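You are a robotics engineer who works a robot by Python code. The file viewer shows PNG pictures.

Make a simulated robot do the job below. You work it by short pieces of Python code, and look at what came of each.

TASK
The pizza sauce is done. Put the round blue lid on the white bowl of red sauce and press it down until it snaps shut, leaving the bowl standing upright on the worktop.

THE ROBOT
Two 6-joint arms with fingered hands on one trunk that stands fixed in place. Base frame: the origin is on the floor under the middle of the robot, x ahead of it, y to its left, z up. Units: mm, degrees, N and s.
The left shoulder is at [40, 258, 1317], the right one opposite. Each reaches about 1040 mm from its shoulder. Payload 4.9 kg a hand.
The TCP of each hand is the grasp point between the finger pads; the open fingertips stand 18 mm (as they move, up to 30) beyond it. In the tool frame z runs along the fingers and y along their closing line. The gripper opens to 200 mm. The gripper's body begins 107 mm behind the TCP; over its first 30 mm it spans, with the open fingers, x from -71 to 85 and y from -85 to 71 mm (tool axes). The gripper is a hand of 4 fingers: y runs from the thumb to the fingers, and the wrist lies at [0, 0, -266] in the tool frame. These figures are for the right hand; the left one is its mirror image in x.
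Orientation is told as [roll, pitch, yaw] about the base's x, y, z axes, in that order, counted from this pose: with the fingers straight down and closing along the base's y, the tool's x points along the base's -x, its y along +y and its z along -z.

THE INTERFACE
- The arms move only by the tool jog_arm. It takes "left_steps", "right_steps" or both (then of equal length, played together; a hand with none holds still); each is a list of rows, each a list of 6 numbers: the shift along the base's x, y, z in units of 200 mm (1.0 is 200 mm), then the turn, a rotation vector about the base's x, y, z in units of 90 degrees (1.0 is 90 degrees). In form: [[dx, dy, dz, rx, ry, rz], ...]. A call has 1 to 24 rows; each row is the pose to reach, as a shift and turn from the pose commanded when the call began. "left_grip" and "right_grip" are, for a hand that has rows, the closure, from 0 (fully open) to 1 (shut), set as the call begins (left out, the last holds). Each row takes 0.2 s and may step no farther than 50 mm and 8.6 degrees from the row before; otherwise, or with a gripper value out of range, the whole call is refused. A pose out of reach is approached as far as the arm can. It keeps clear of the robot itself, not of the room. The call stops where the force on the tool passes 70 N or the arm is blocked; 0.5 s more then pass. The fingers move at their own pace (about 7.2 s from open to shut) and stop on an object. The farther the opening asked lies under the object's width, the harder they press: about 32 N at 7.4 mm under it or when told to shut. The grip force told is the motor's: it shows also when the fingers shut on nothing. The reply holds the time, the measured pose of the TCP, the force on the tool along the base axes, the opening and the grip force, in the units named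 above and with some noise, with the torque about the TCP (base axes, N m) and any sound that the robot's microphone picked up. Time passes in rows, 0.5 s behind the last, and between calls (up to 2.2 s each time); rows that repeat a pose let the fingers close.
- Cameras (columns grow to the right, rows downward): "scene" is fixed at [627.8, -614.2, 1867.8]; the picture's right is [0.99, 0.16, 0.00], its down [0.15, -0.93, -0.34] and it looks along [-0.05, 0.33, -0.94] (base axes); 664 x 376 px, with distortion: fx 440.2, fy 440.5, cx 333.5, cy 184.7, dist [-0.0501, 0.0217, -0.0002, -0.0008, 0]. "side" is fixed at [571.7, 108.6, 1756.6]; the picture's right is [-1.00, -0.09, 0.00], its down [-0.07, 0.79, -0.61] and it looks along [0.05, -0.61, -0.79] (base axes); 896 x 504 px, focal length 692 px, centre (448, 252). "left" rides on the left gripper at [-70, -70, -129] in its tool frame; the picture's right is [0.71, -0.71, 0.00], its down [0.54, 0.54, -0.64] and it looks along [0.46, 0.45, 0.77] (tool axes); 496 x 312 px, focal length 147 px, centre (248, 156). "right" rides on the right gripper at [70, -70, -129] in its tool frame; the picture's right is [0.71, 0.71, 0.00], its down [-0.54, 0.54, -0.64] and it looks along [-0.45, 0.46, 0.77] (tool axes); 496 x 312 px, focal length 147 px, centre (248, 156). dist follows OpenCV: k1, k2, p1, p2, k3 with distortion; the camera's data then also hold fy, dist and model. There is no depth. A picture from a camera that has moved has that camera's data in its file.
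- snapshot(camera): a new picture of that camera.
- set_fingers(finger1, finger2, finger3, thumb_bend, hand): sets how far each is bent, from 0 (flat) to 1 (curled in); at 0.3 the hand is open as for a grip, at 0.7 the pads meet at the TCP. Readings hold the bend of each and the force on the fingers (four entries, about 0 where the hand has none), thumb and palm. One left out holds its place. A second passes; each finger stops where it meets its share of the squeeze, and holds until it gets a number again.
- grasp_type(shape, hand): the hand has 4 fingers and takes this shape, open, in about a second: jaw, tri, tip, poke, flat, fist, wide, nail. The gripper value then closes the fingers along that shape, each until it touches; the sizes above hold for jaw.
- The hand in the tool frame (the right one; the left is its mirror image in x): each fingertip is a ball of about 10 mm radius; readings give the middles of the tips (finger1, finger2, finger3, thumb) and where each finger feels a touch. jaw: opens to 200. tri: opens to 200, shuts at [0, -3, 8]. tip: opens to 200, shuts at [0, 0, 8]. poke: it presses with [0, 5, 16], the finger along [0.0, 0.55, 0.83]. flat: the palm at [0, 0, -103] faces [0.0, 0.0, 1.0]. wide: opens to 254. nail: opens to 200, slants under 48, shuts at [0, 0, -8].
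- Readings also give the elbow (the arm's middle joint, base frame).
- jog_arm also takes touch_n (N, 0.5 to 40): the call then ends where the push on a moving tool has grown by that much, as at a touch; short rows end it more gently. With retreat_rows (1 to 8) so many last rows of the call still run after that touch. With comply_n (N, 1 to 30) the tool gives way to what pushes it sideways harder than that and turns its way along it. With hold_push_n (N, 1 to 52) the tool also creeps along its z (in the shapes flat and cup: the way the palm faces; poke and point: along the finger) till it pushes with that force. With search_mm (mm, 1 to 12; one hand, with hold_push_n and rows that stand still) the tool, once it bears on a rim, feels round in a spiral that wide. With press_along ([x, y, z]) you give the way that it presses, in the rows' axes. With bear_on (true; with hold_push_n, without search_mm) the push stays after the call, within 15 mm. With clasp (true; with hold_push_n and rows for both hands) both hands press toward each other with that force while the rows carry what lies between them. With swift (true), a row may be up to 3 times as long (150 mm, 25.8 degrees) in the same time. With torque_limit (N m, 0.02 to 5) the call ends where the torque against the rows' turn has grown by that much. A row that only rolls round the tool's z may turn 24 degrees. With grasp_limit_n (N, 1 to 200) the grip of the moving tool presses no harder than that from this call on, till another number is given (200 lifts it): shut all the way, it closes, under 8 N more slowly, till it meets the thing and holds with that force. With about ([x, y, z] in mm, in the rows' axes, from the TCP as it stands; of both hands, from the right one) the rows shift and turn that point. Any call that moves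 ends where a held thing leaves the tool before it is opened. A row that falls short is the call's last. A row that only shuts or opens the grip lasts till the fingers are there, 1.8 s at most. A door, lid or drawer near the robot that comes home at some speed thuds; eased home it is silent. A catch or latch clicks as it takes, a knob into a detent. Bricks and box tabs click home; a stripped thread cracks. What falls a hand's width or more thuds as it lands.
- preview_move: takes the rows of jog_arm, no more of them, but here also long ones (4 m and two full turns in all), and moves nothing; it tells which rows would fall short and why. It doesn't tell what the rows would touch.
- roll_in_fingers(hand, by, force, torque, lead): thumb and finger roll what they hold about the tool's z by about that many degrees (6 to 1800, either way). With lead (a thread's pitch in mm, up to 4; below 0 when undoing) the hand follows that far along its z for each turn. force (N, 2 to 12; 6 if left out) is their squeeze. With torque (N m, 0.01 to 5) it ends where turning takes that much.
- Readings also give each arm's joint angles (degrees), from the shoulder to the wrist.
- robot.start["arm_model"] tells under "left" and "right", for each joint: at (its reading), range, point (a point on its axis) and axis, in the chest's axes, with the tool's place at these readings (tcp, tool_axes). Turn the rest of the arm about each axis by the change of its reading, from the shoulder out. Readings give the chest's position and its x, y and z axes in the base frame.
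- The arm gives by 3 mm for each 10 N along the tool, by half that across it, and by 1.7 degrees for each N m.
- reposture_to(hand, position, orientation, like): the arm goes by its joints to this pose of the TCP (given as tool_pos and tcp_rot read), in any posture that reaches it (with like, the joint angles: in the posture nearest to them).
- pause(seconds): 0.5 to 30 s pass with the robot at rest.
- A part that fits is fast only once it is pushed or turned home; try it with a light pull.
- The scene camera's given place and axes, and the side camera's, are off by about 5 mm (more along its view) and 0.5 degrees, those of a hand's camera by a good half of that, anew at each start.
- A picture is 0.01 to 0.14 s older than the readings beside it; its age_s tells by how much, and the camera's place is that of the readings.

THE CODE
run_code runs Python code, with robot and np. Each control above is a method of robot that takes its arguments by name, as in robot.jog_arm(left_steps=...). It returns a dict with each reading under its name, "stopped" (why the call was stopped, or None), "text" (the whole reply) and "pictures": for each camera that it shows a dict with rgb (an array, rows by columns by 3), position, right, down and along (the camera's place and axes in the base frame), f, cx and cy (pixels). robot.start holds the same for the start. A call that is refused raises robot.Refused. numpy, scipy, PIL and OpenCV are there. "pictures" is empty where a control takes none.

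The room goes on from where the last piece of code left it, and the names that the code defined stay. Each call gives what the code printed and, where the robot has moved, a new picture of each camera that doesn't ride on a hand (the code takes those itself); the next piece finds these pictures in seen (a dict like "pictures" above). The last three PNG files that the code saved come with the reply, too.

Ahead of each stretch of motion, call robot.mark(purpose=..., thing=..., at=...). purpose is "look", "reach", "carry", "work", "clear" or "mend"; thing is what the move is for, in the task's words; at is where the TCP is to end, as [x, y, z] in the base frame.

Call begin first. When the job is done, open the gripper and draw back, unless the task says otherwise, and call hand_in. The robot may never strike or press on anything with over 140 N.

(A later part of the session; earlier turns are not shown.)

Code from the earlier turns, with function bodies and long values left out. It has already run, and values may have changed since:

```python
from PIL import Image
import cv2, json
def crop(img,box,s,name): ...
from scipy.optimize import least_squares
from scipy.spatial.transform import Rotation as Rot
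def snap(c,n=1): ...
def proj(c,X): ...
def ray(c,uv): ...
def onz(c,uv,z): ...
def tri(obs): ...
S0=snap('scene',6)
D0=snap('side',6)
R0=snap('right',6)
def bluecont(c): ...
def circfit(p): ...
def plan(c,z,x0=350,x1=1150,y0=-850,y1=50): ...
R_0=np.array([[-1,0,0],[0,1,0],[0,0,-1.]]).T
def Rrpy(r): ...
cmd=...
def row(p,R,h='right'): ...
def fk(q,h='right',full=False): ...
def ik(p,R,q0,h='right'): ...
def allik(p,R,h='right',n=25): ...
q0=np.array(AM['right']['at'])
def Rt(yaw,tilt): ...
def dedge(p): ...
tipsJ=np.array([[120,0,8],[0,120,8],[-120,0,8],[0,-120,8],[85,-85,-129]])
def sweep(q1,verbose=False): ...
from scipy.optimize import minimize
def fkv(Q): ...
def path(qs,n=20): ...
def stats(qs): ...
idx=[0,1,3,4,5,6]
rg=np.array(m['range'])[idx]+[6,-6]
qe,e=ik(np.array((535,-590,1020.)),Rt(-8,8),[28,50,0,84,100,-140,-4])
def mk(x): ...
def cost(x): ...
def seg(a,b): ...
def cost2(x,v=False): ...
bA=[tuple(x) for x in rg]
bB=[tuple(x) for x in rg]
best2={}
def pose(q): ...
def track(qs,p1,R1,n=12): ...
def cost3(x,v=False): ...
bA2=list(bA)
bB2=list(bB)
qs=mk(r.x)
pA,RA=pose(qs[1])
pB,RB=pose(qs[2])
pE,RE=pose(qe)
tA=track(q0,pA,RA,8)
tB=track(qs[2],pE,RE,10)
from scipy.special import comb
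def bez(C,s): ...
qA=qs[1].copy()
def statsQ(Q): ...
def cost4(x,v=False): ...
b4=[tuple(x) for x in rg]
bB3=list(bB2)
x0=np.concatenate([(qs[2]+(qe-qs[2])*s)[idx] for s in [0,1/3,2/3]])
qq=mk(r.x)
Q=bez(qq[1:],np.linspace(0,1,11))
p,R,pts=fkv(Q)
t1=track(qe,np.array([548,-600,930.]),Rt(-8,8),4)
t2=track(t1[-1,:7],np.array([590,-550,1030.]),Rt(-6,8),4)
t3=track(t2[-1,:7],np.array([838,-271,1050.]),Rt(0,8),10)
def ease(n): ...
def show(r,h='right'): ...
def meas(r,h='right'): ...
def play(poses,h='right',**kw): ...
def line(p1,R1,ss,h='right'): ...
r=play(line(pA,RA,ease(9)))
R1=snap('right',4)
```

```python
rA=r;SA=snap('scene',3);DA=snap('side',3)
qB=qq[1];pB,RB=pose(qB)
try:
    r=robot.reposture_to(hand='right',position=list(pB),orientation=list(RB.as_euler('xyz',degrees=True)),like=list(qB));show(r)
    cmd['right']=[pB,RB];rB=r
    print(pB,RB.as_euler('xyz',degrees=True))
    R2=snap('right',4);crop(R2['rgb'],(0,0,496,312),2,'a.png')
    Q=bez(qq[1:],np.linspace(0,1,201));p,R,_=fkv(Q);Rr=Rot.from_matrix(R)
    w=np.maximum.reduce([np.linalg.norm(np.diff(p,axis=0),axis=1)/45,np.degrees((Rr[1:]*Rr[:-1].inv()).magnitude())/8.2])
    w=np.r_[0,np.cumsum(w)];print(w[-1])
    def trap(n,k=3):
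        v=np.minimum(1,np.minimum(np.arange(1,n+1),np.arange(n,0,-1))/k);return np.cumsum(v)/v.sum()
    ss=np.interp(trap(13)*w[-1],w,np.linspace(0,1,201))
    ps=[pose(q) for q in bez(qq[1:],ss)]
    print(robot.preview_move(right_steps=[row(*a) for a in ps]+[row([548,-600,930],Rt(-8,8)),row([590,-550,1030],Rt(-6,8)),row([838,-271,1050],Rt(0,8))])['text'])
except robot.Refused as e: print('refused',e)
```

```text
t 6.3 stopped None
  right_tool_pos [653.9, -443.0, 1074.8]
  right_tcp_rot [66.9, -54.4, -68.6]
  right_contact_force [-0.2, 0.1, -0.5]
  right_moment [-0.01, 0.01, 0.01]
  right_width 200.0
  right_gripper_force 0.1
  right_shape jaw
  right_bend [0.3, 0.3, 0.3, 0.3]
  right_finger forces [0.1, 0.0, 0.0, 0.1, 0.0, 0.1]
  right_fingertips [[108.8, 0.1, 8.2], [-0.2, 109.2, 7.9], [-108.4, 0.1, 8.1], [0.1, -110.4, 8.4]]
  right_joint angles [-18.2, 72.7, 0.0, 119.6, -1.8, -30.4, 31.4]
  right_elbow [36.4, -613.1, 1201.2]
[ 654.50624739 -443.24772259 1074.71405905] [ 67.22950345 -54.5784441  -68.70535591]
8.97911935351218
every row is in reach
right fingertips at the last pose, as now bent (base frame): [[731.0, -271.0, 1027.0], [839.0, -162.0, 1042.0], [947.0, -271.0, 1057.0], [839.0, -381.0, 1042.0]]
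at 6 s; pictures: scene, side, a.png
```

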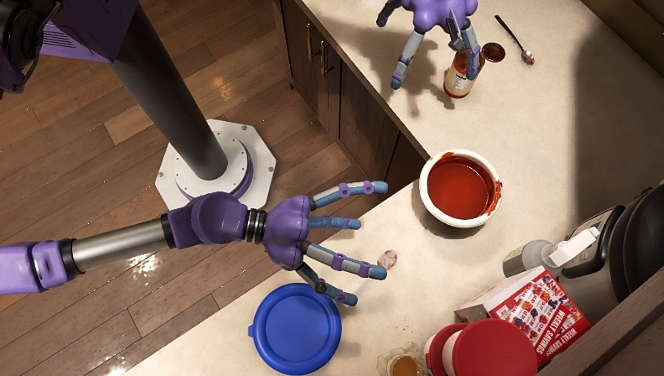

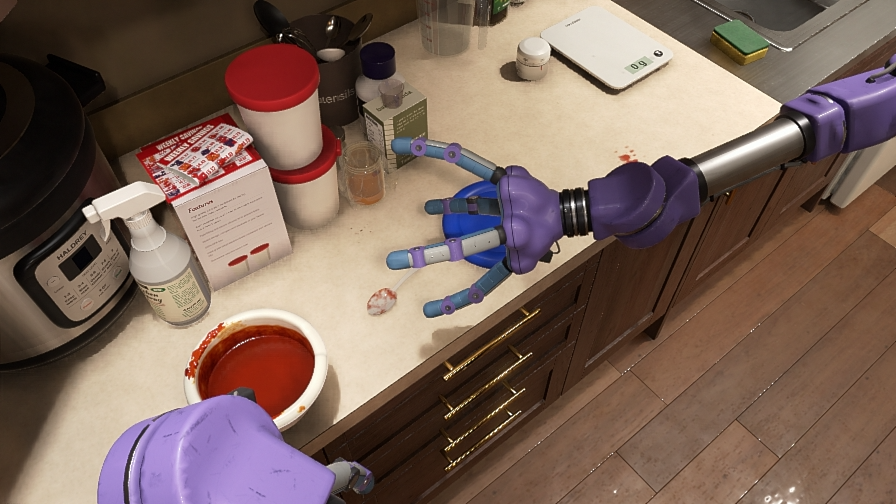

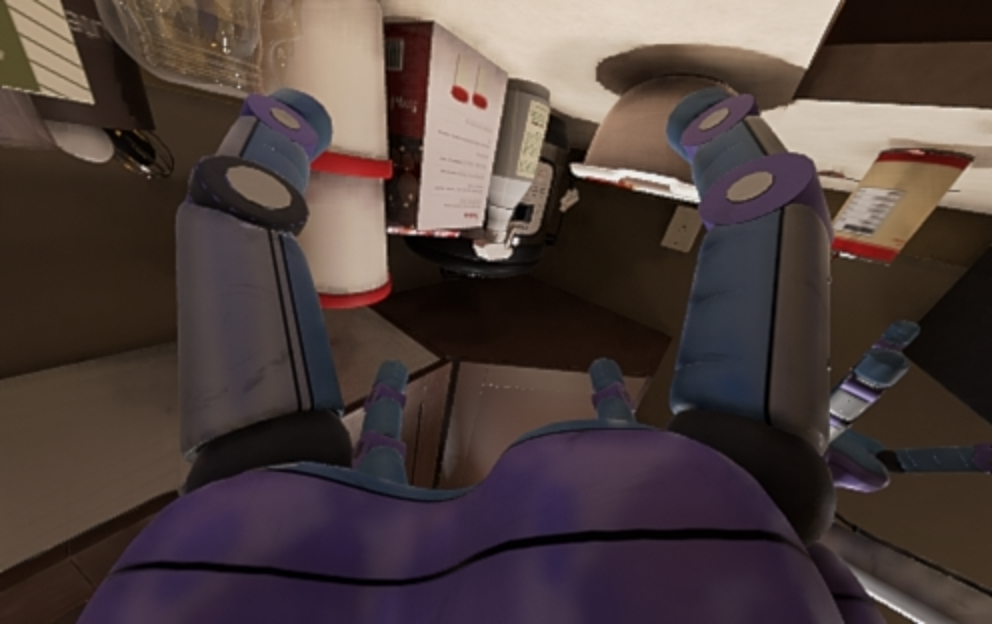

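```python
SB=snap('scene',3);DB=snap('side',3)
cmd['right']=[(pB+meas(rB)[0])/2,RB]
r=play(ps);show(r)
if not r['stopped']:
    r=robot.grasp_type(shape='tip',hand='right');show(r)
rE=r
R3=snap('right',6);S3=snap('scene',3);D3=snap('side',3);crop(R3['rgb'],(0,0,496,312),3,'a.png')
```

```text
t 9.3 stopped None
  right_tool_pos [535.0, -589.7, 1020.6]
  right_tcp_rot [0.4, -8.0, -7.6]
  right_contact_force [-0.3, 0.8, 0.1]
  right_moment [0.0, 0.02, 0.04]
  right_width 200.0
  right_gripper_force 0.0
  right_shape jaw
  right_bend [0.3, 0.3, 0.3, 0.3]
  right_finger forces [0.1, 0.0, 0.0, 0.1, 0.0, 0.0]
  right_fingertips [[108.8, 0.1, 8.2], [-0.2, 109.2, 7.9], [-108.4, 0.1, 8.1], [0.1, -110.4, 8.4]]
  right_joint angles [15.7, 64.5, 0.0, 96.1, 108.5, -125.1, -33.1]
  right_elbow [116.1, -593.3, 1171.0]
  right joints allow a turn about the tool's z of [200.0, -140.0]
t 10.2 stopped None
  right_tool_pos [534.8, -589.9, 1020.5]
  right_tcp_rot [0.0, -8.0, -7.9]
  right_contact_force [0.7, 0.0, -0.3]
  right_moment [-0.02, -0.02, 0.01]
  right_width 200.0
  right_gripper_force 0.0
  right_shape tip
  right_bend [0.0, 0.3, 0.0, 0.3]
  right_finger forces [0.1, 0.0, 0.1, 0.1, 0.0, 0.0]
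  right_fingertips [[142.8, -0.5, -10.8], [-0.2, 109.2, 7.9], [-141.8, 0.0, -8.9], [0.1, -110.4, 8.4]]
  right_joint angles [15.9, 64.3, 0.0, 96.1, 108.3, -125.5, -32.7]
  right_elbow [118.3, -594.9, 1174.2]
at 10 s; pictures: scene, side, a.png
```

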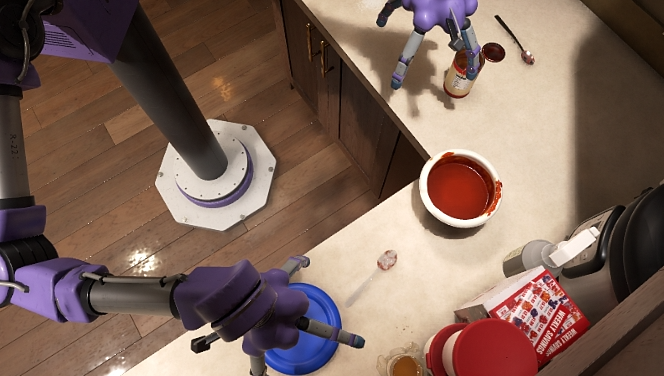

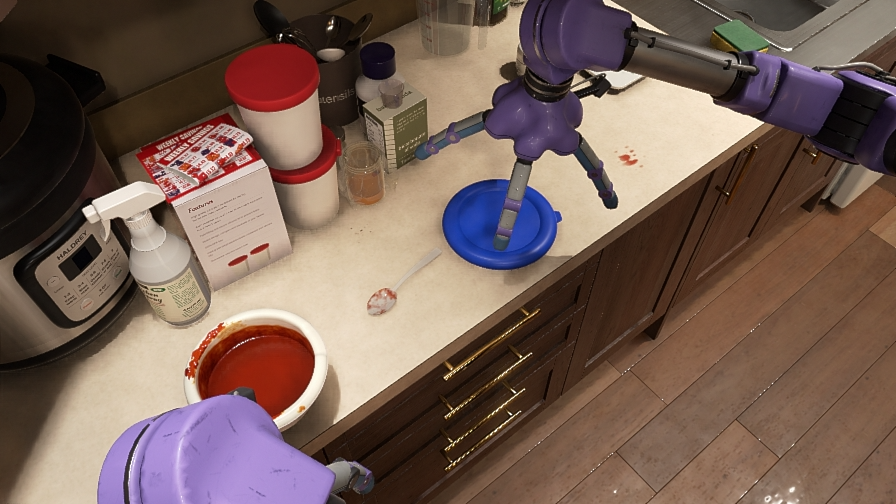

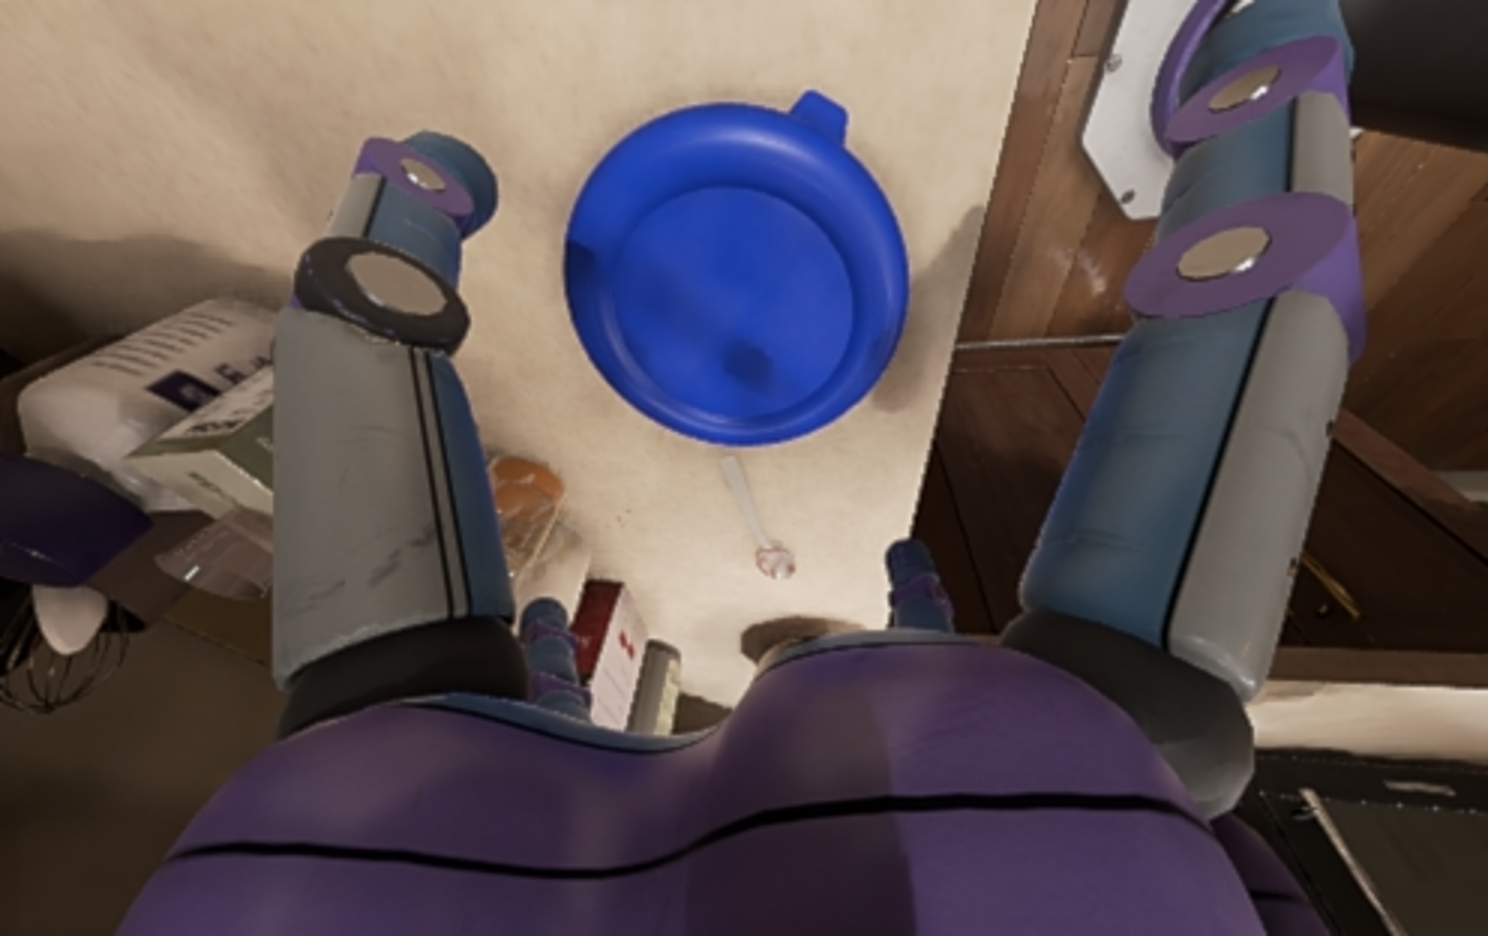

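```python
def bluecont2(c,seed,thr=30):
    im=c['rgb'].astype(float);s=4
    mk=((im[...,2]>1.7*im[...,1])&(im[...,2]>2.2*im[...,0])&(im[...,2]>45)).astype(np.uint8)
    n,lab,st,ce=cv2.connectedComponentsWithStats(mk);i=lab[int(seed[1]),int(seed[0])] if seed is not None else 1+np.argmax(st[1:,4])
    reg=cv2.dilate((lab==i).astype(np.uint8),np.ones((5,5),np.uint8))
    d=(im[...,2]-im[...,0])*reg-40*(1-reg.astype(float))
    dd=cv2.resize(d,None,fx=s,fy=s,interpolation=cv2.INTER_LINEAR)
    cs,_=cv2.findContours((dd>thr).astype(np.uint8),cv2.RETR_EXTERNAL,cv2.CHAIN_APPROX_NONE)
    return (max(cs,key=len)[:,0,:].astype(float)+0.5)/s
c3=bluecont2(R3,(248,100),15)
for z in [905,910,915,920,925]: print(z,circfit(onz(R3,c3,z)),circfit(onz(R0,bluecont2(R0,None,15),z)))
def adj(c,e):
    # e: shift (mm) and turn (deg) in the camera's own axes
    M=np.array([c['right'],c['down'],c['along']]).T;o=dict(c)
    M2=M@Rot.from_rotvec(e[3:6],degrees=True).as_matrix()
    o['position']=c['position']+M@e[:3];o['right'],o['down'],o['along']=M2.T;return o
def tordist(c,uv,cen,Rm,N=None):
    # distance of rays from the centre circle (outer side)
    d=ray(c,uv);o=c['position']-cen
    if N is not None: d=N.inv().apply(d);o=N.inv().apply(o)
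    t=-o[2]/d[:,2];P=o+d*t[:,None]
    for i in range(25):
        q=P.copy();q[:,2]=0;q*=Rm/np.linalg.norm(q,axis=1,keepdims=True)
        t=((q-o)*d).sum(1);P=o+d*t[:,None]
    return np.linalg.norm(P-q,axis=1),t
def sub(c,uv,n=40):
    P=onz(c,uv,915);a=np.degrees(np.arctan2(P[:,1]+600,P[:,0]-550))%360
    uv=uv[abs(a-193)>16];uv=uv[uv[:,1]<c['rgb'].shape[0]-2];return uv[np.linspace(0,len(uv)-1,n).astype(int)]
lidobs=[('s',S0,sub(S0,bluecont2(S0,None,20))),('d',D0,sub(D0,bluecont2(D0,None,15))),('r',R0,sub(R0,bluecont2(R0,None,25))),('r',R3,sub(R3,c3))]
crop(R1['rgb'],(220,100,305,175),12,'a.png');crop(R2['rgb'],(275,15,415,115),8,'b.png')
def tipsW(r,h='right'):
    p,R=meas(r,h);return p+np.array(r[h+'_fingertips'])@(R.as_matrix()@R_0).T
tiles=[]
for c,rr in [(S0,robot.start),(D0,robot.start),(SA,rA),(DA,rA),(SB,rB),(DB,rB)]:
    rowi=[]
    for X in tipsW(rr):
        u=proj(c,X)[0];s=8;M=np.array([[s,0,100-s*u[0]+s*.5-.5],[0,s,100-s*u[1]+s*.5-.5]]);t=cv2.warpAffine(c['rgb'],M,(200,200),flags=cv2.INTER_CUBIC)
        cv2.circle(t,(100,100),int(10*c['f']/((X-c['position'])@c['along'])*s),(0,255,0),1);rowi.append(t)
    tiles.append(np.vstack(rowi))
Image.fromarray(np.hstack(tiles)).save('c.png')
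```

```text
905 (array([ 554.2, -597.1,   95.7]), np.float64(0.52)) (array([ 557.4, -601.5,   94.1]), np.float64(0.42))
910 (array([ 551.8, -598.2,   93.6]), np.float64(0.51)) (array([ 554.7, -600.3,   93. ]), np.float64(0.42))
915 (array([ 549.3, -599.3,   91.6]), np.float64(0.5)) (array([ 552. , -599.1,   92. ]), np.float64(0.41))
920 (array([ 546.8, -600.3,   89.5]), np.float64(0.49)) (array([ 549.2, -597.8,   90.9]), np.float64(0.41))
925 (array([ 544.4, -601.4,   87.5]), np.float64(0.48)) (array([ 546.5, -596.6,   89.9]), np.float64(0.4))
at 10 s; pictures: a.png, b.png, c.png
```

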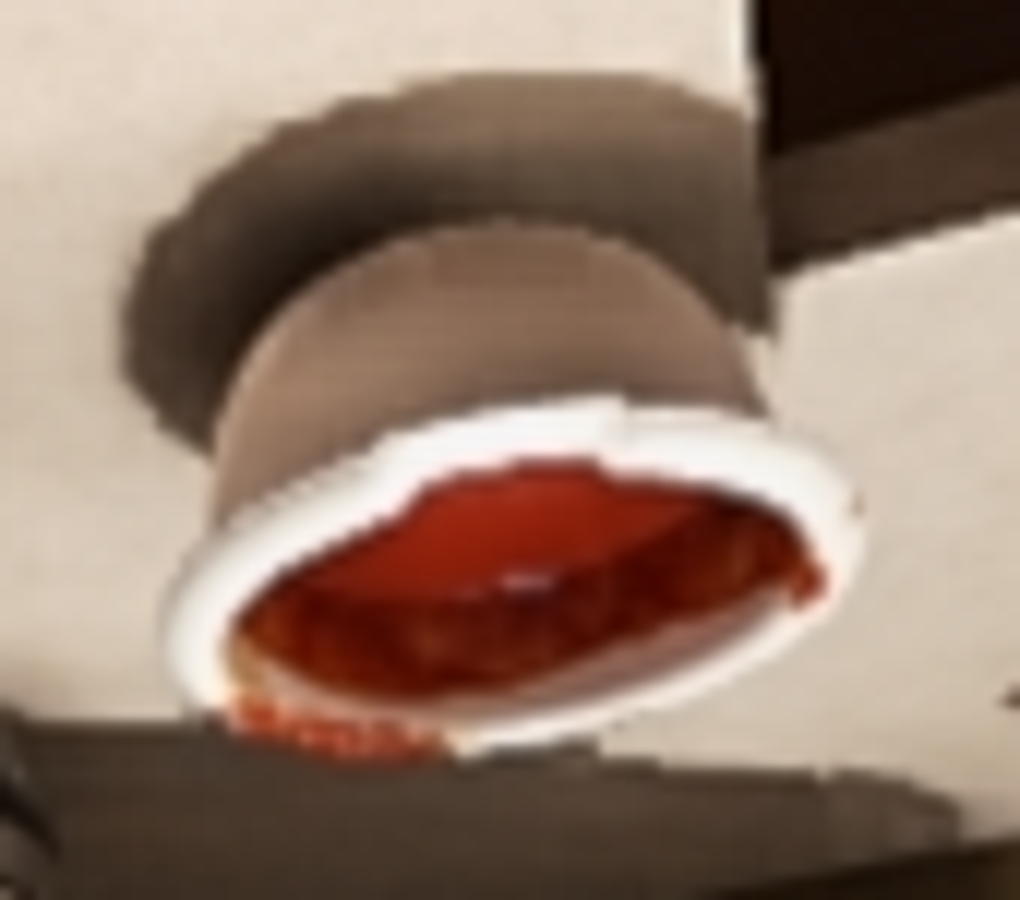

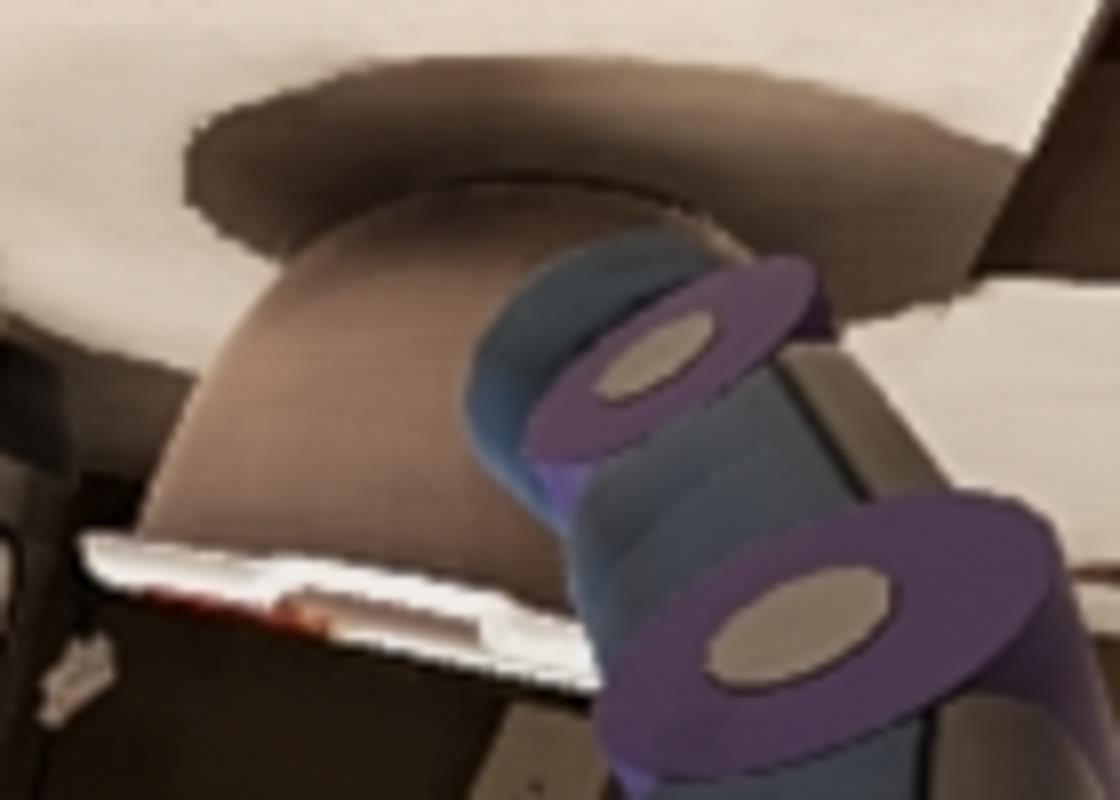

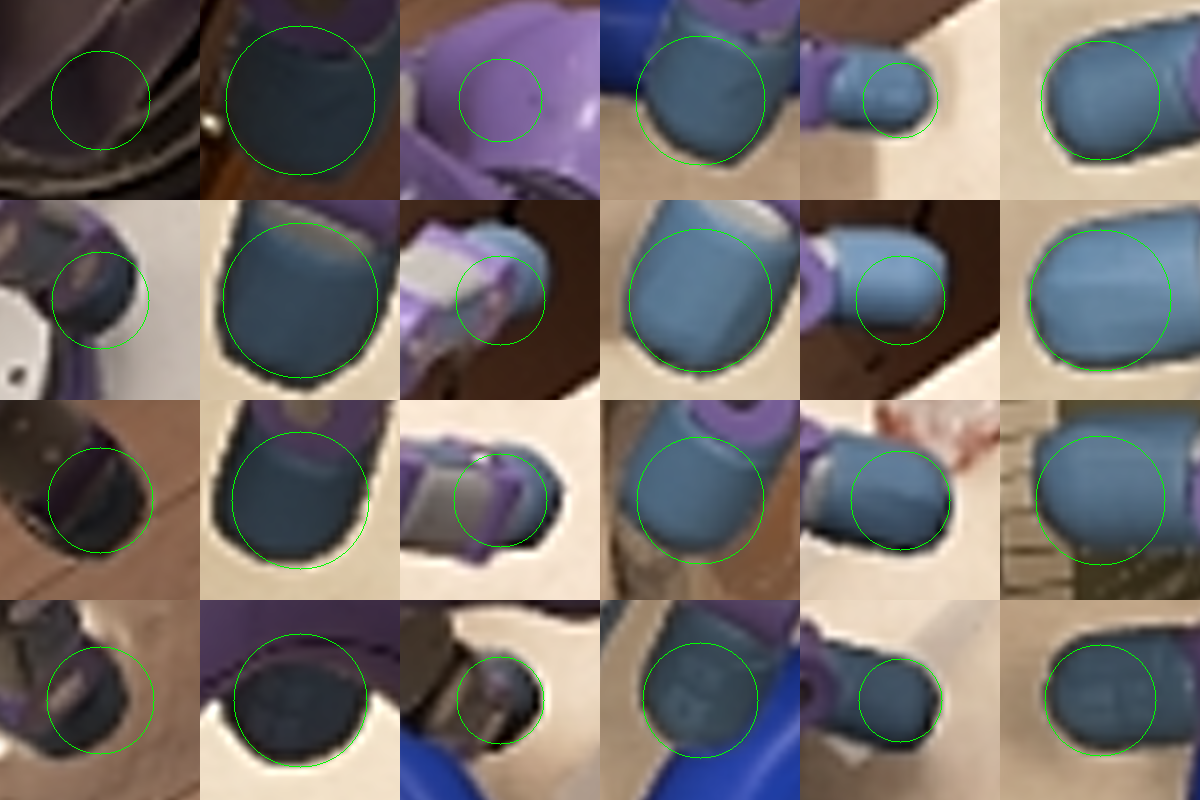

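```python
RG=Rt(-6,7)
robot.mark(purpose='reach',thing='round blue lid',at=[548.2,-599.5,928])
r=play(line([548.2,-599.5,938],RG,ease(5)));show(r)
if not r['stopped']:
    r=play(line([548.2,-599.5,920],RG,np.arange(1,11)/10),touch_n=2.5);show(r)
R4=snap('right',4);crop(R4['rgb'],(0,0,496,312),3,'a.png')
D4=snap('side',3);crop(D4['rgb'],(400,130,620,310),5,'b.png')
```

```text
t 11.7 stopped None
  right_tool_pos [547.6, -598.4, 937.5]
  right_tcp_rot [0.0, -7.1, -6.2]
  right_contact_force [0.5, 0.3, 0.1]
  right_moment [-0.04, 0.0, 0.0]
  right_width 199.4
  right_gripper_force 0.0
  right_shape tip
  right_bend [0.0, 0.3, 0.0, 0.3]
  right_finger forces [0.0, 0.1, 0.0, 0.1, 0.0, 0.0]
  right_fingertips [[145.7, 0.1, -13.2], [-0.2, 109.2, 7.9], [-146.2, 0.5, -12.6], [0.1, -110.4, 8.4]]
  right_joint angles [14.8, 55.5, 0.0, 89.5, 95.7, -120.3, -43.3]
  right_elbow [126.1, -564.0, 1120.1]
  right joints allow a turn about the tool's z of [210.0, -120.0]
t 13.9 stopped stopped in row 9 (right hand): the force on the tool changed by as much as was asked; the commanded pose now lies on the row's line, as far along as the tool got
  right_tool_pos [548.1, -600.2, 926.9]
  right_tcp_rot [-0.1, -7.2, -6.2]
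  right_contact_force [0.2, 0.0, 1.2]
  right_moment [0.03, 0.04, -0.02]
  right_width 199.3
  right_gripper_force 0.0
  right_shape tip
  right_bend [0.0, 0.3, 0.0, 0.3]
  right_finger forces [0.1, 0.7, 0.1, 0.0, 0.5, 0.0]
  right_fingertips [[145.7, 0.1, -13.2], [0.0, 110.1, 7.7], [-146.2, 0.5, -12.6], [0.1, -110.4, 8.4]]
  right_touch [None, [0.9, 110.0, 17.3], None, [1.0, -110.6, 17.0]]
  right_joint angles [14.1, 54.8, 0.0, 88.9, 94.1, -118.8, -44.7]
  right_elbow [123.9, -564.2, 1115.9]
  right joints allow a turn about the tool's z of [210.0, -120.0]
  stopped in row 9 (right hand) the force on the tool changed by as much as was asked; the commanded pose now lies on the row's line, as far along as the tool got
at 14 s; pictures: scene, side, a.png, b.png
```

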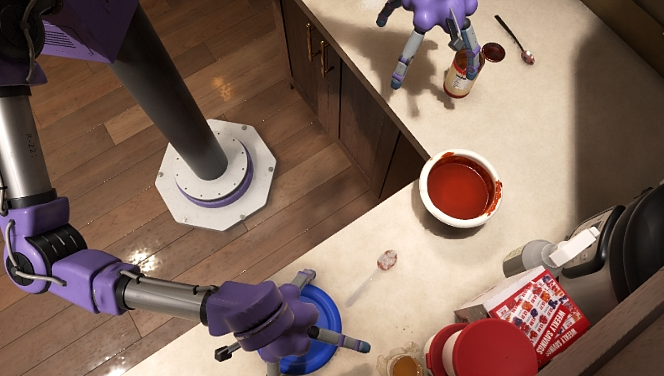

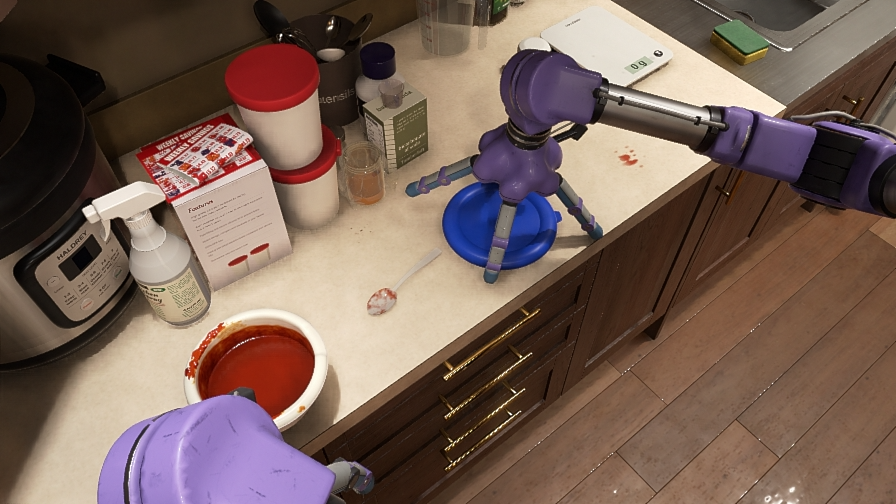

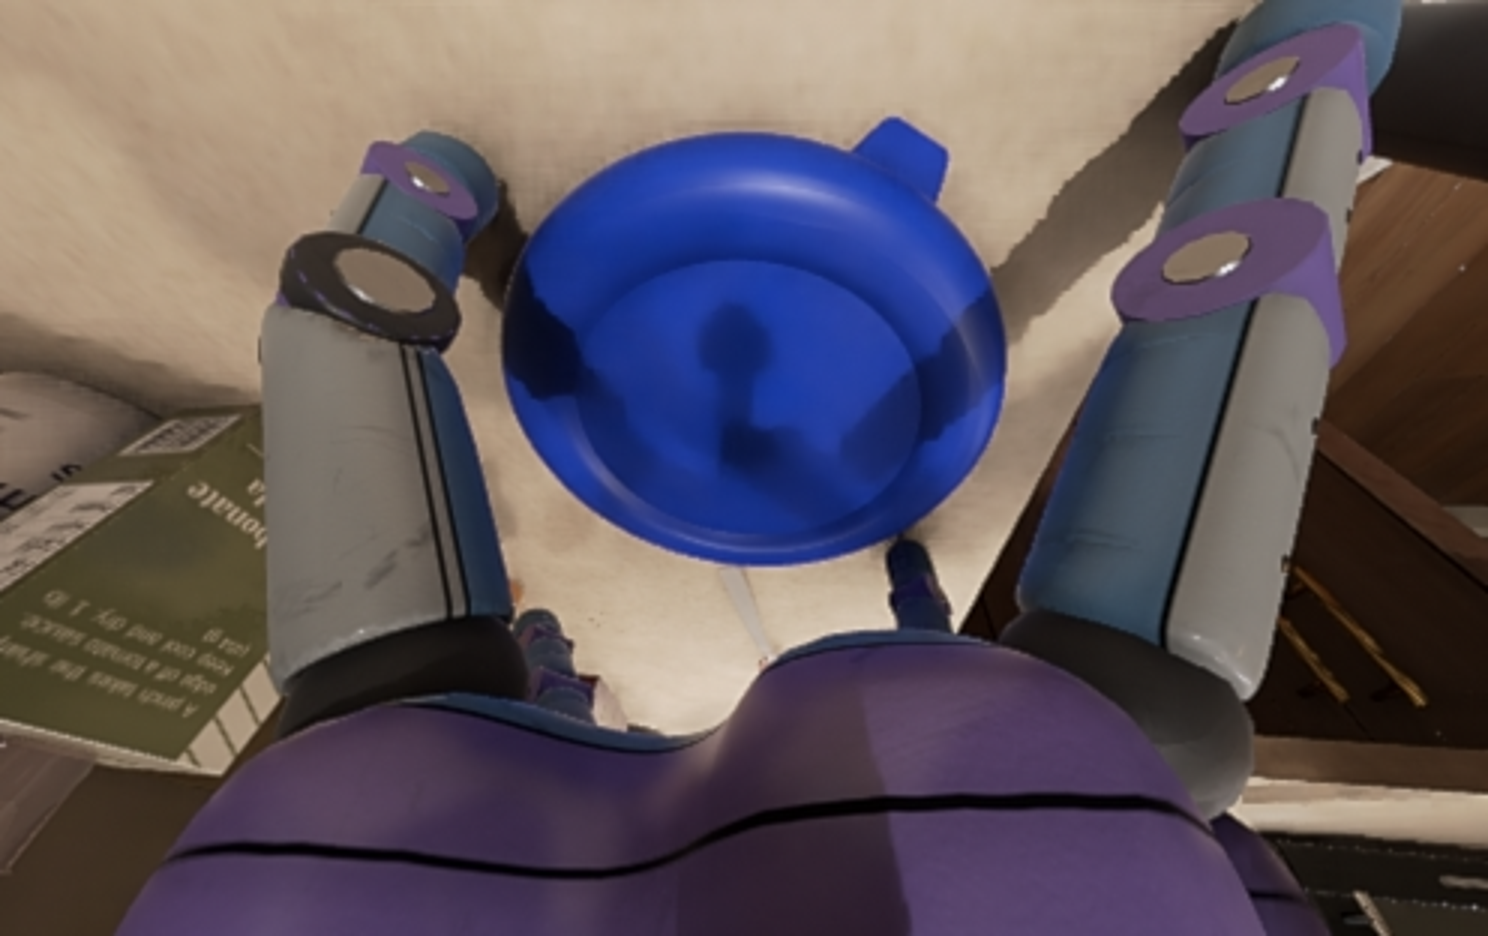

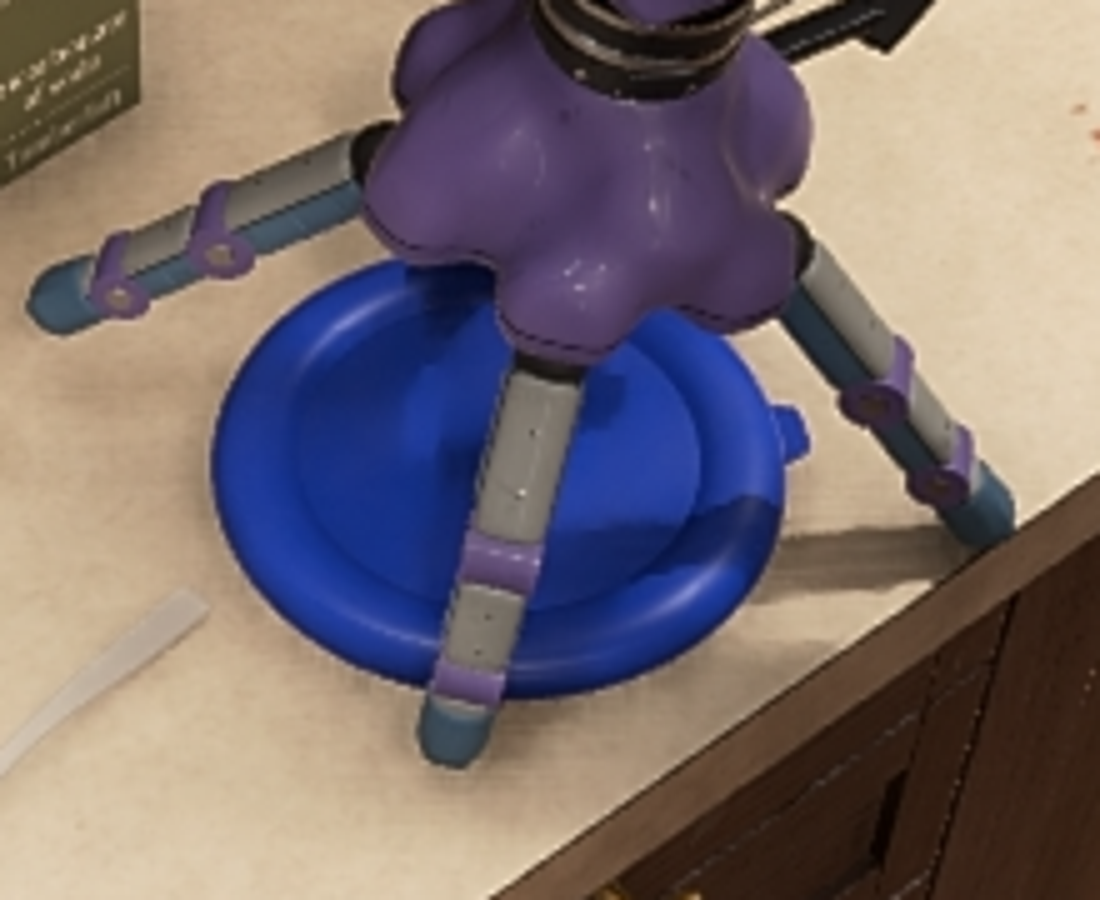

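```python
rT=r
lidobs.append(('r',R4,sub(R4,bluecont2(R4,(248,80),15))))
sig={'s':np.array([5,5,8,.5,.5,.5])*.6,'d':np.array([5,5,8,.5,.5,.5])*.6,'r':np.array([2.7,2.7,4,.27,.27,.27])*.6}
def f(x):
    E={'s':x[5:11],'d':x[11:17],'r':x[17:23]};out=[]
    for k,c,uv in lidobs:
        d,t=tordist(adj(c,E[k]),uv,x[:3],x[3]);out.append((d-x[4])*c['f']/t/0.8)
    return np.concatenate(out+[E[k]/sig[k] for k in E])
o=least_squares(f,np.r_[550,-600,915,80,11,np.zeros(18)],loss='soft_l1');print(o.x.round(2),np.median(abs(o.fun)))
print(tipsW(rT).round(1),tipsW(rT)[[1,3]].mean(0))
```

```text
[ 549.17 -601.25  914.35   82.05    8.62   -0.41    1.72   13.43   -0.15   -0.03   -0.      0.91   -0.11    0.43   -0.02    0.06    0.09   -1.79
   -0.04   -0.04    0.16   -0.05    0.11] 0.19994395544972043
[[ 402.8 -584.3  921.7]
 [ 561.  -490.9  919.1]
 [ 690.8 -615.2  957.7]
 [ 537.1 -710.1  918.7]] [ 549.03596425 -600.4666931   918.90748189]
at 14 s; pictures: none, as the robot has not moved
```

```python
cmd['right']=[np.array([548.2,-599.5,926.7]),RG]
r=play(line([548.2,-599.5,928.9],RG,[.3,.65,1,1,1,1]),right_grip=1.0,grasp_limit_n=10);show(r)
R5=snap('right',3);crop(R5['rgb'],(0,0,496,312),3,'a.png')
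```

```text
t 16.6 stopped None
  right_tool_pos [547.1, -599.2, 930.6]
  right_tcp_rot [-0.1, -6.3, -6.2]
  right_contact_force [-1.8, -0.5, 3.5]
  right_mean force [-1.53, -0.04, 3.09]
  right_moment [0.08, 0.57, -0.05]
  right_width 180.6
  right_gripper_force 10.3
  right_shape tip
  right_bend [0.15, 0.36, 0.26, 0.33]
  right_finger forces [3.9, 8.4, 0.1, 0.0, 8.5, 0.0]
  right_fingertips [[131.6, -0.3, -1.8], [0.0, 95.0, 7.6], [-116.6, 0.3, 5.7], [0.4, -97.5, 8.9]]
  right_touch [[132.4, -0.3, 6.1], [0.5, 89.3, 9.9], None, [-0.8, -90.8, 9.6]]
  right_joint angles [15.0, 54.4, 0.0, 88.5, 95.0, -121.1, -43.6]
  right_elbow [126.5, -564.8, 1120.0]
  right joints allow a turn about the tool's z of [210.0, -120.0]
at 17 s; pictures: scene, side, a.png
```

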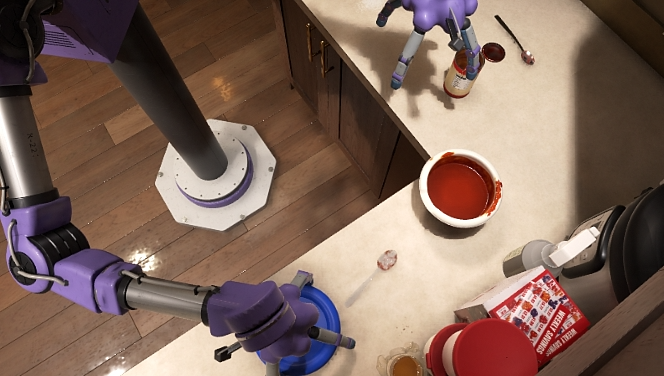

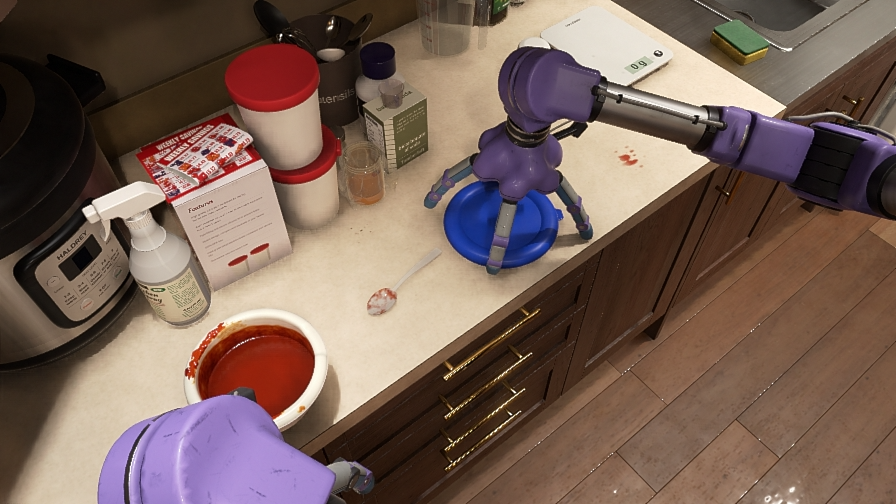

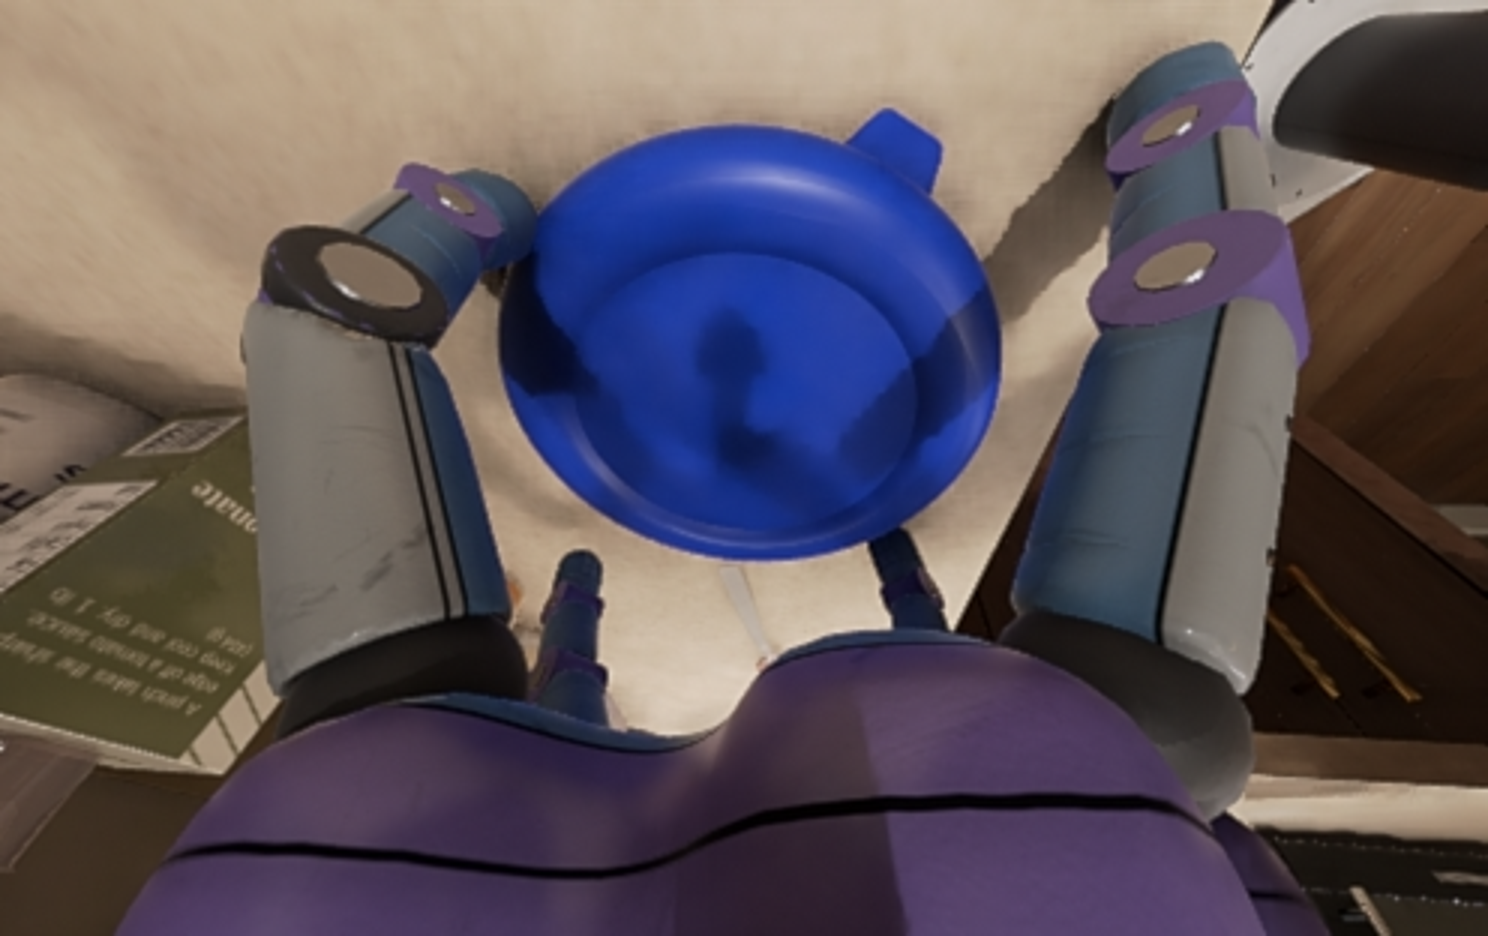

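```python
print(r['text'])
R6=snap('right',3);crop(R6['rgb'],(0,0,496,312),3,'a.png')
D6=snap('side',3);crop(D6['rgb'],(400,130,620,310),5,'b.png')
print(robot.snapshot(camera='right')['text'])
```

```text
t: 16.6
left_tool_pos: [724.0, -13.0, 1099.7]
left_tcp_rot: [0.1, 0.0, -27.2]
left_contact_force: [-0.7, -0.4, 0.1]
left_mean force: [0.0, -0.03, 0.08]
left_moment: [0.02, 0.02, 0.0]
left_width: 200.0
left_gripper_force: 0.0
left_shape: jaw
left_bend: [0.3, 0.3, 0.3, 0.3]
left_finger forces: [0.1, 0.0, 0.0, 0.0, 0.1, 0.0]
left_fingertips: [[-109.6, -0.2, 8.1], [0.0, 109.7, 8.6], [110.6, 0.6, 8.1], [-0.3, -109.7, 7.5]]
left_joint angles: [69.1, -23.5, 0.0, 44.8, 56.7, -154.6, 146.9]
left_elbow: [370.3, 112.5, 1223.8]
right_tool_pos: [547.1, -599.2, 930.6]
right_tcp_rot: [-0.1, -6.3, -6.2]
right_contact_force: [-1.8, -0.5, 3.5]
right_mean force: [-1.53, -0.04, 3.09]
right_moment: [0.08, 0.57, -0.05]
right_width: 180.6
right_gripper_force: 10.3
right_shape: tip
right_bend: [0.15, 0.36, 0.26, 0.33]
right_finger forces: [3.9, 8.4, 0.1, 0.0, 8.5, 0.0]
right_fingertips: [[131.6, -0.3, -1.8], [0.0, 95.0, 7.6], [-116.6, 0.3, 5.7], [0.4, -97.5, 8.9]]
right_touch: [[132.4, -0.3, 6.1], [0.5, 89.3, 9.9], -, [-0.8, -90.8, 9.6]]
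right_joint angles: [15.0, 54.4, 0.0, 88.5, 95.0, -121.1, -43.6]
right_elbow: [126.5, -564.8, 1120.0]
right joints allow a turn about the tool's z of: [210.0, -120.0]
chest position: [0.4, 0.3, 1316.9]
chest axes: [[1.0, 0.0, 0.0001], [0.0, 1.0, -0.0001], [-0.0001, 0.0001, 1.0]]
taken
at 17 s; pictures: a.png, b.png
```

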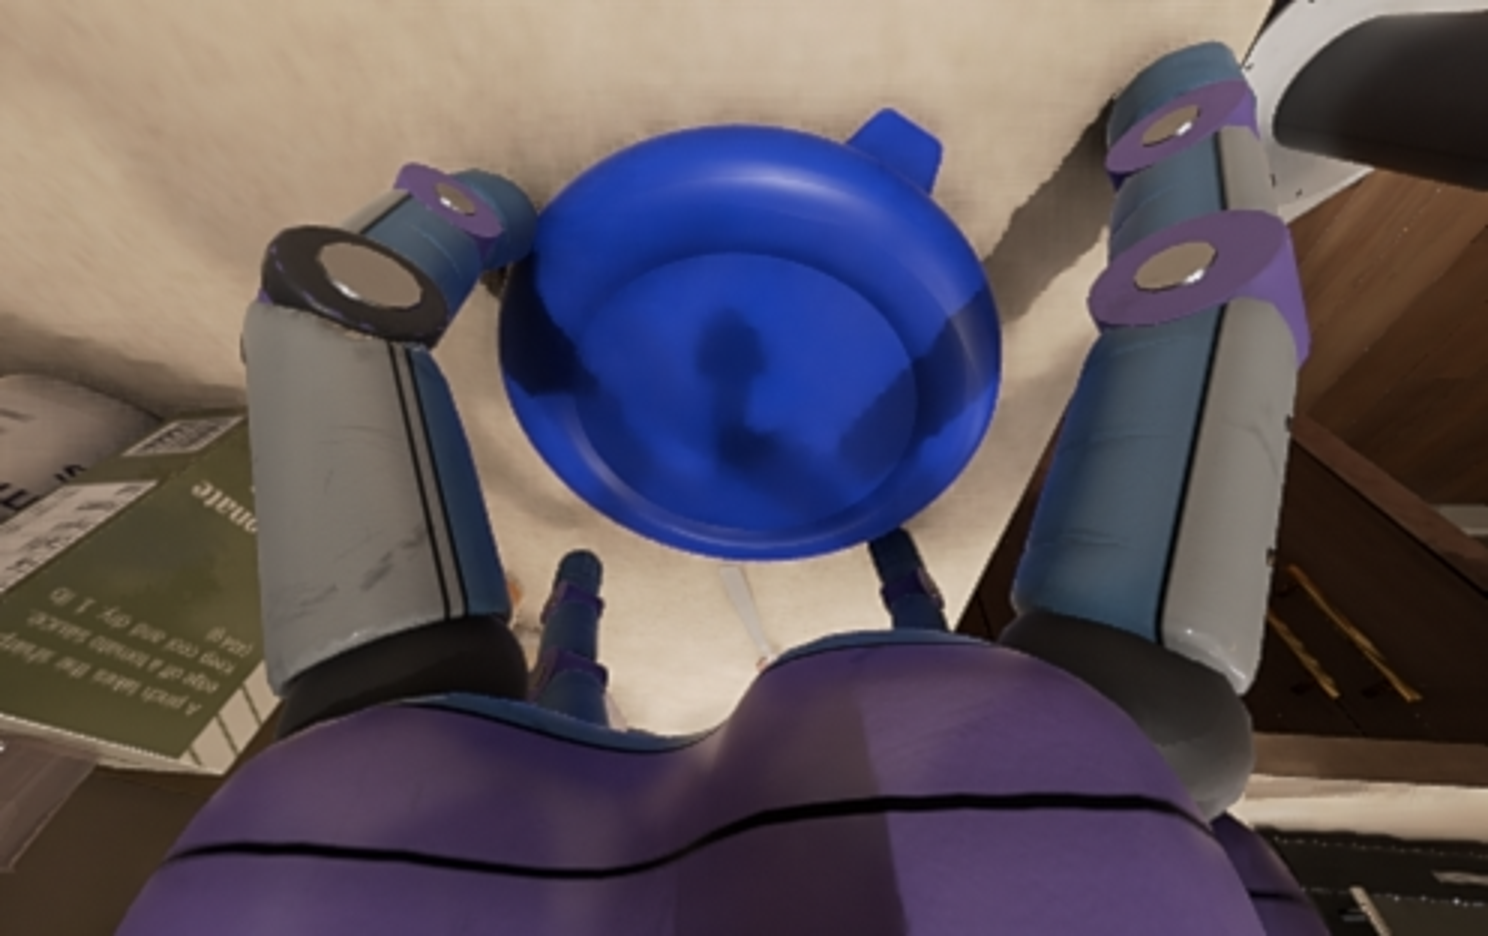

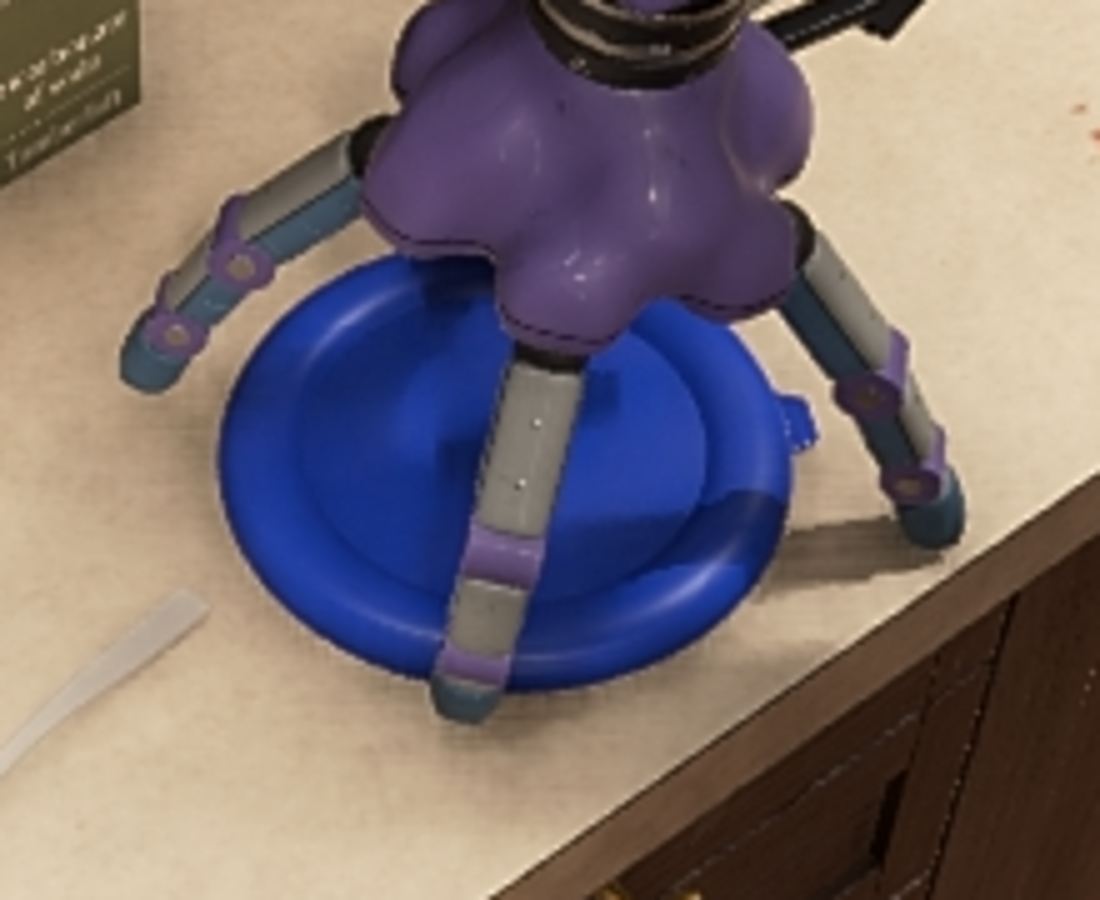

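```python
Eh=o.x[17:23].copy();LRm,Lr=o.x[3:5]
def lidpose(c,x0=None):
    c=adj(c,Eh);uv=bluecont2(c,(248,80),15)[::12]
    uv=uv[~((uv[:,0]>278)&(uv[:,1]<72))]
    x0=np.r_[cmd['right'][0]-[0,0,13],0,0]
    def g(x):
        d,t=tordist(c,uv,x[:3],LRm,Rot.from_rotvec([x[3],x[4],0],degrees=True));return (d-Lr)*c['f']/t
    q=least_squares(g,x0,loss='cauchy',f_scale=.4);return q.x.round(1),np.median(abs(q.fun)).round(2)
print(lidpose(R4),lidpose(R6))
robot.mark(purpose='carry',thing='round blue lid',at=[839,-271,1020])
C=[cmd['right'][0],[548.2,-599.5,965],[560,-585,990],[585,-556,1005]]
r=play([(p,RG) for p in bez(C,ease(7))]);show(r)
R7=snap('right',4);crop(R7['rgb'],(0,0,496,312),3,'a.png');print(lidpose(R7))
S7=snap('scene',3);D7=snap('side',3)
```

```text
(array([ 549.3, -601.2,  914. ,    0.6,   -0.6]), np.float64(0.11)) (array([ 547.8, -605.3,  915.1,    0.5,    0.5]), np.float64(0.17))
t 18.5 stopped None
  right_tool_pos [585.0, -555.6, 1006.1]
  right_tcp_rot [-0.1, -7.1, -6.2]
  right_contact_force [0.0, 0.1, 0.4]
  right_moment [-0.02, 0.02, 0.01]
  right_width 180.5
  right_gripper_force 9.7
  right_shape tip
  right_bend [0.26, 0.36, 0.26, 0.33]
  right_finger forces [0.0, 8.5, 0.1, 0.0, 8.7, 0.0]
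  right_fingertips [[116.1, 0.4, 6.9], [0.0, 95.0, 7.6], [-115.3, 0.3, 5.6], [0.4, -97.5, 8.9]]
  right_touch [None, [0.3, 88.9, 10.5], None, [0.1, -91.6, 10.1]]
  right_joint angles [28.0, 46.1, 0.0, 89.6, 101.8, -143.6, -27.8]
  right_elbow [188.9, -528.5, 1104.0]
  right joints allow a turn about the tool's z of [200.0, -140.0]
(array([ 586.5, -558.6,  991.7,    1.2,    0. ]), np.float64(0.21))
at 18 s; pictures: scene, side, a.png
```

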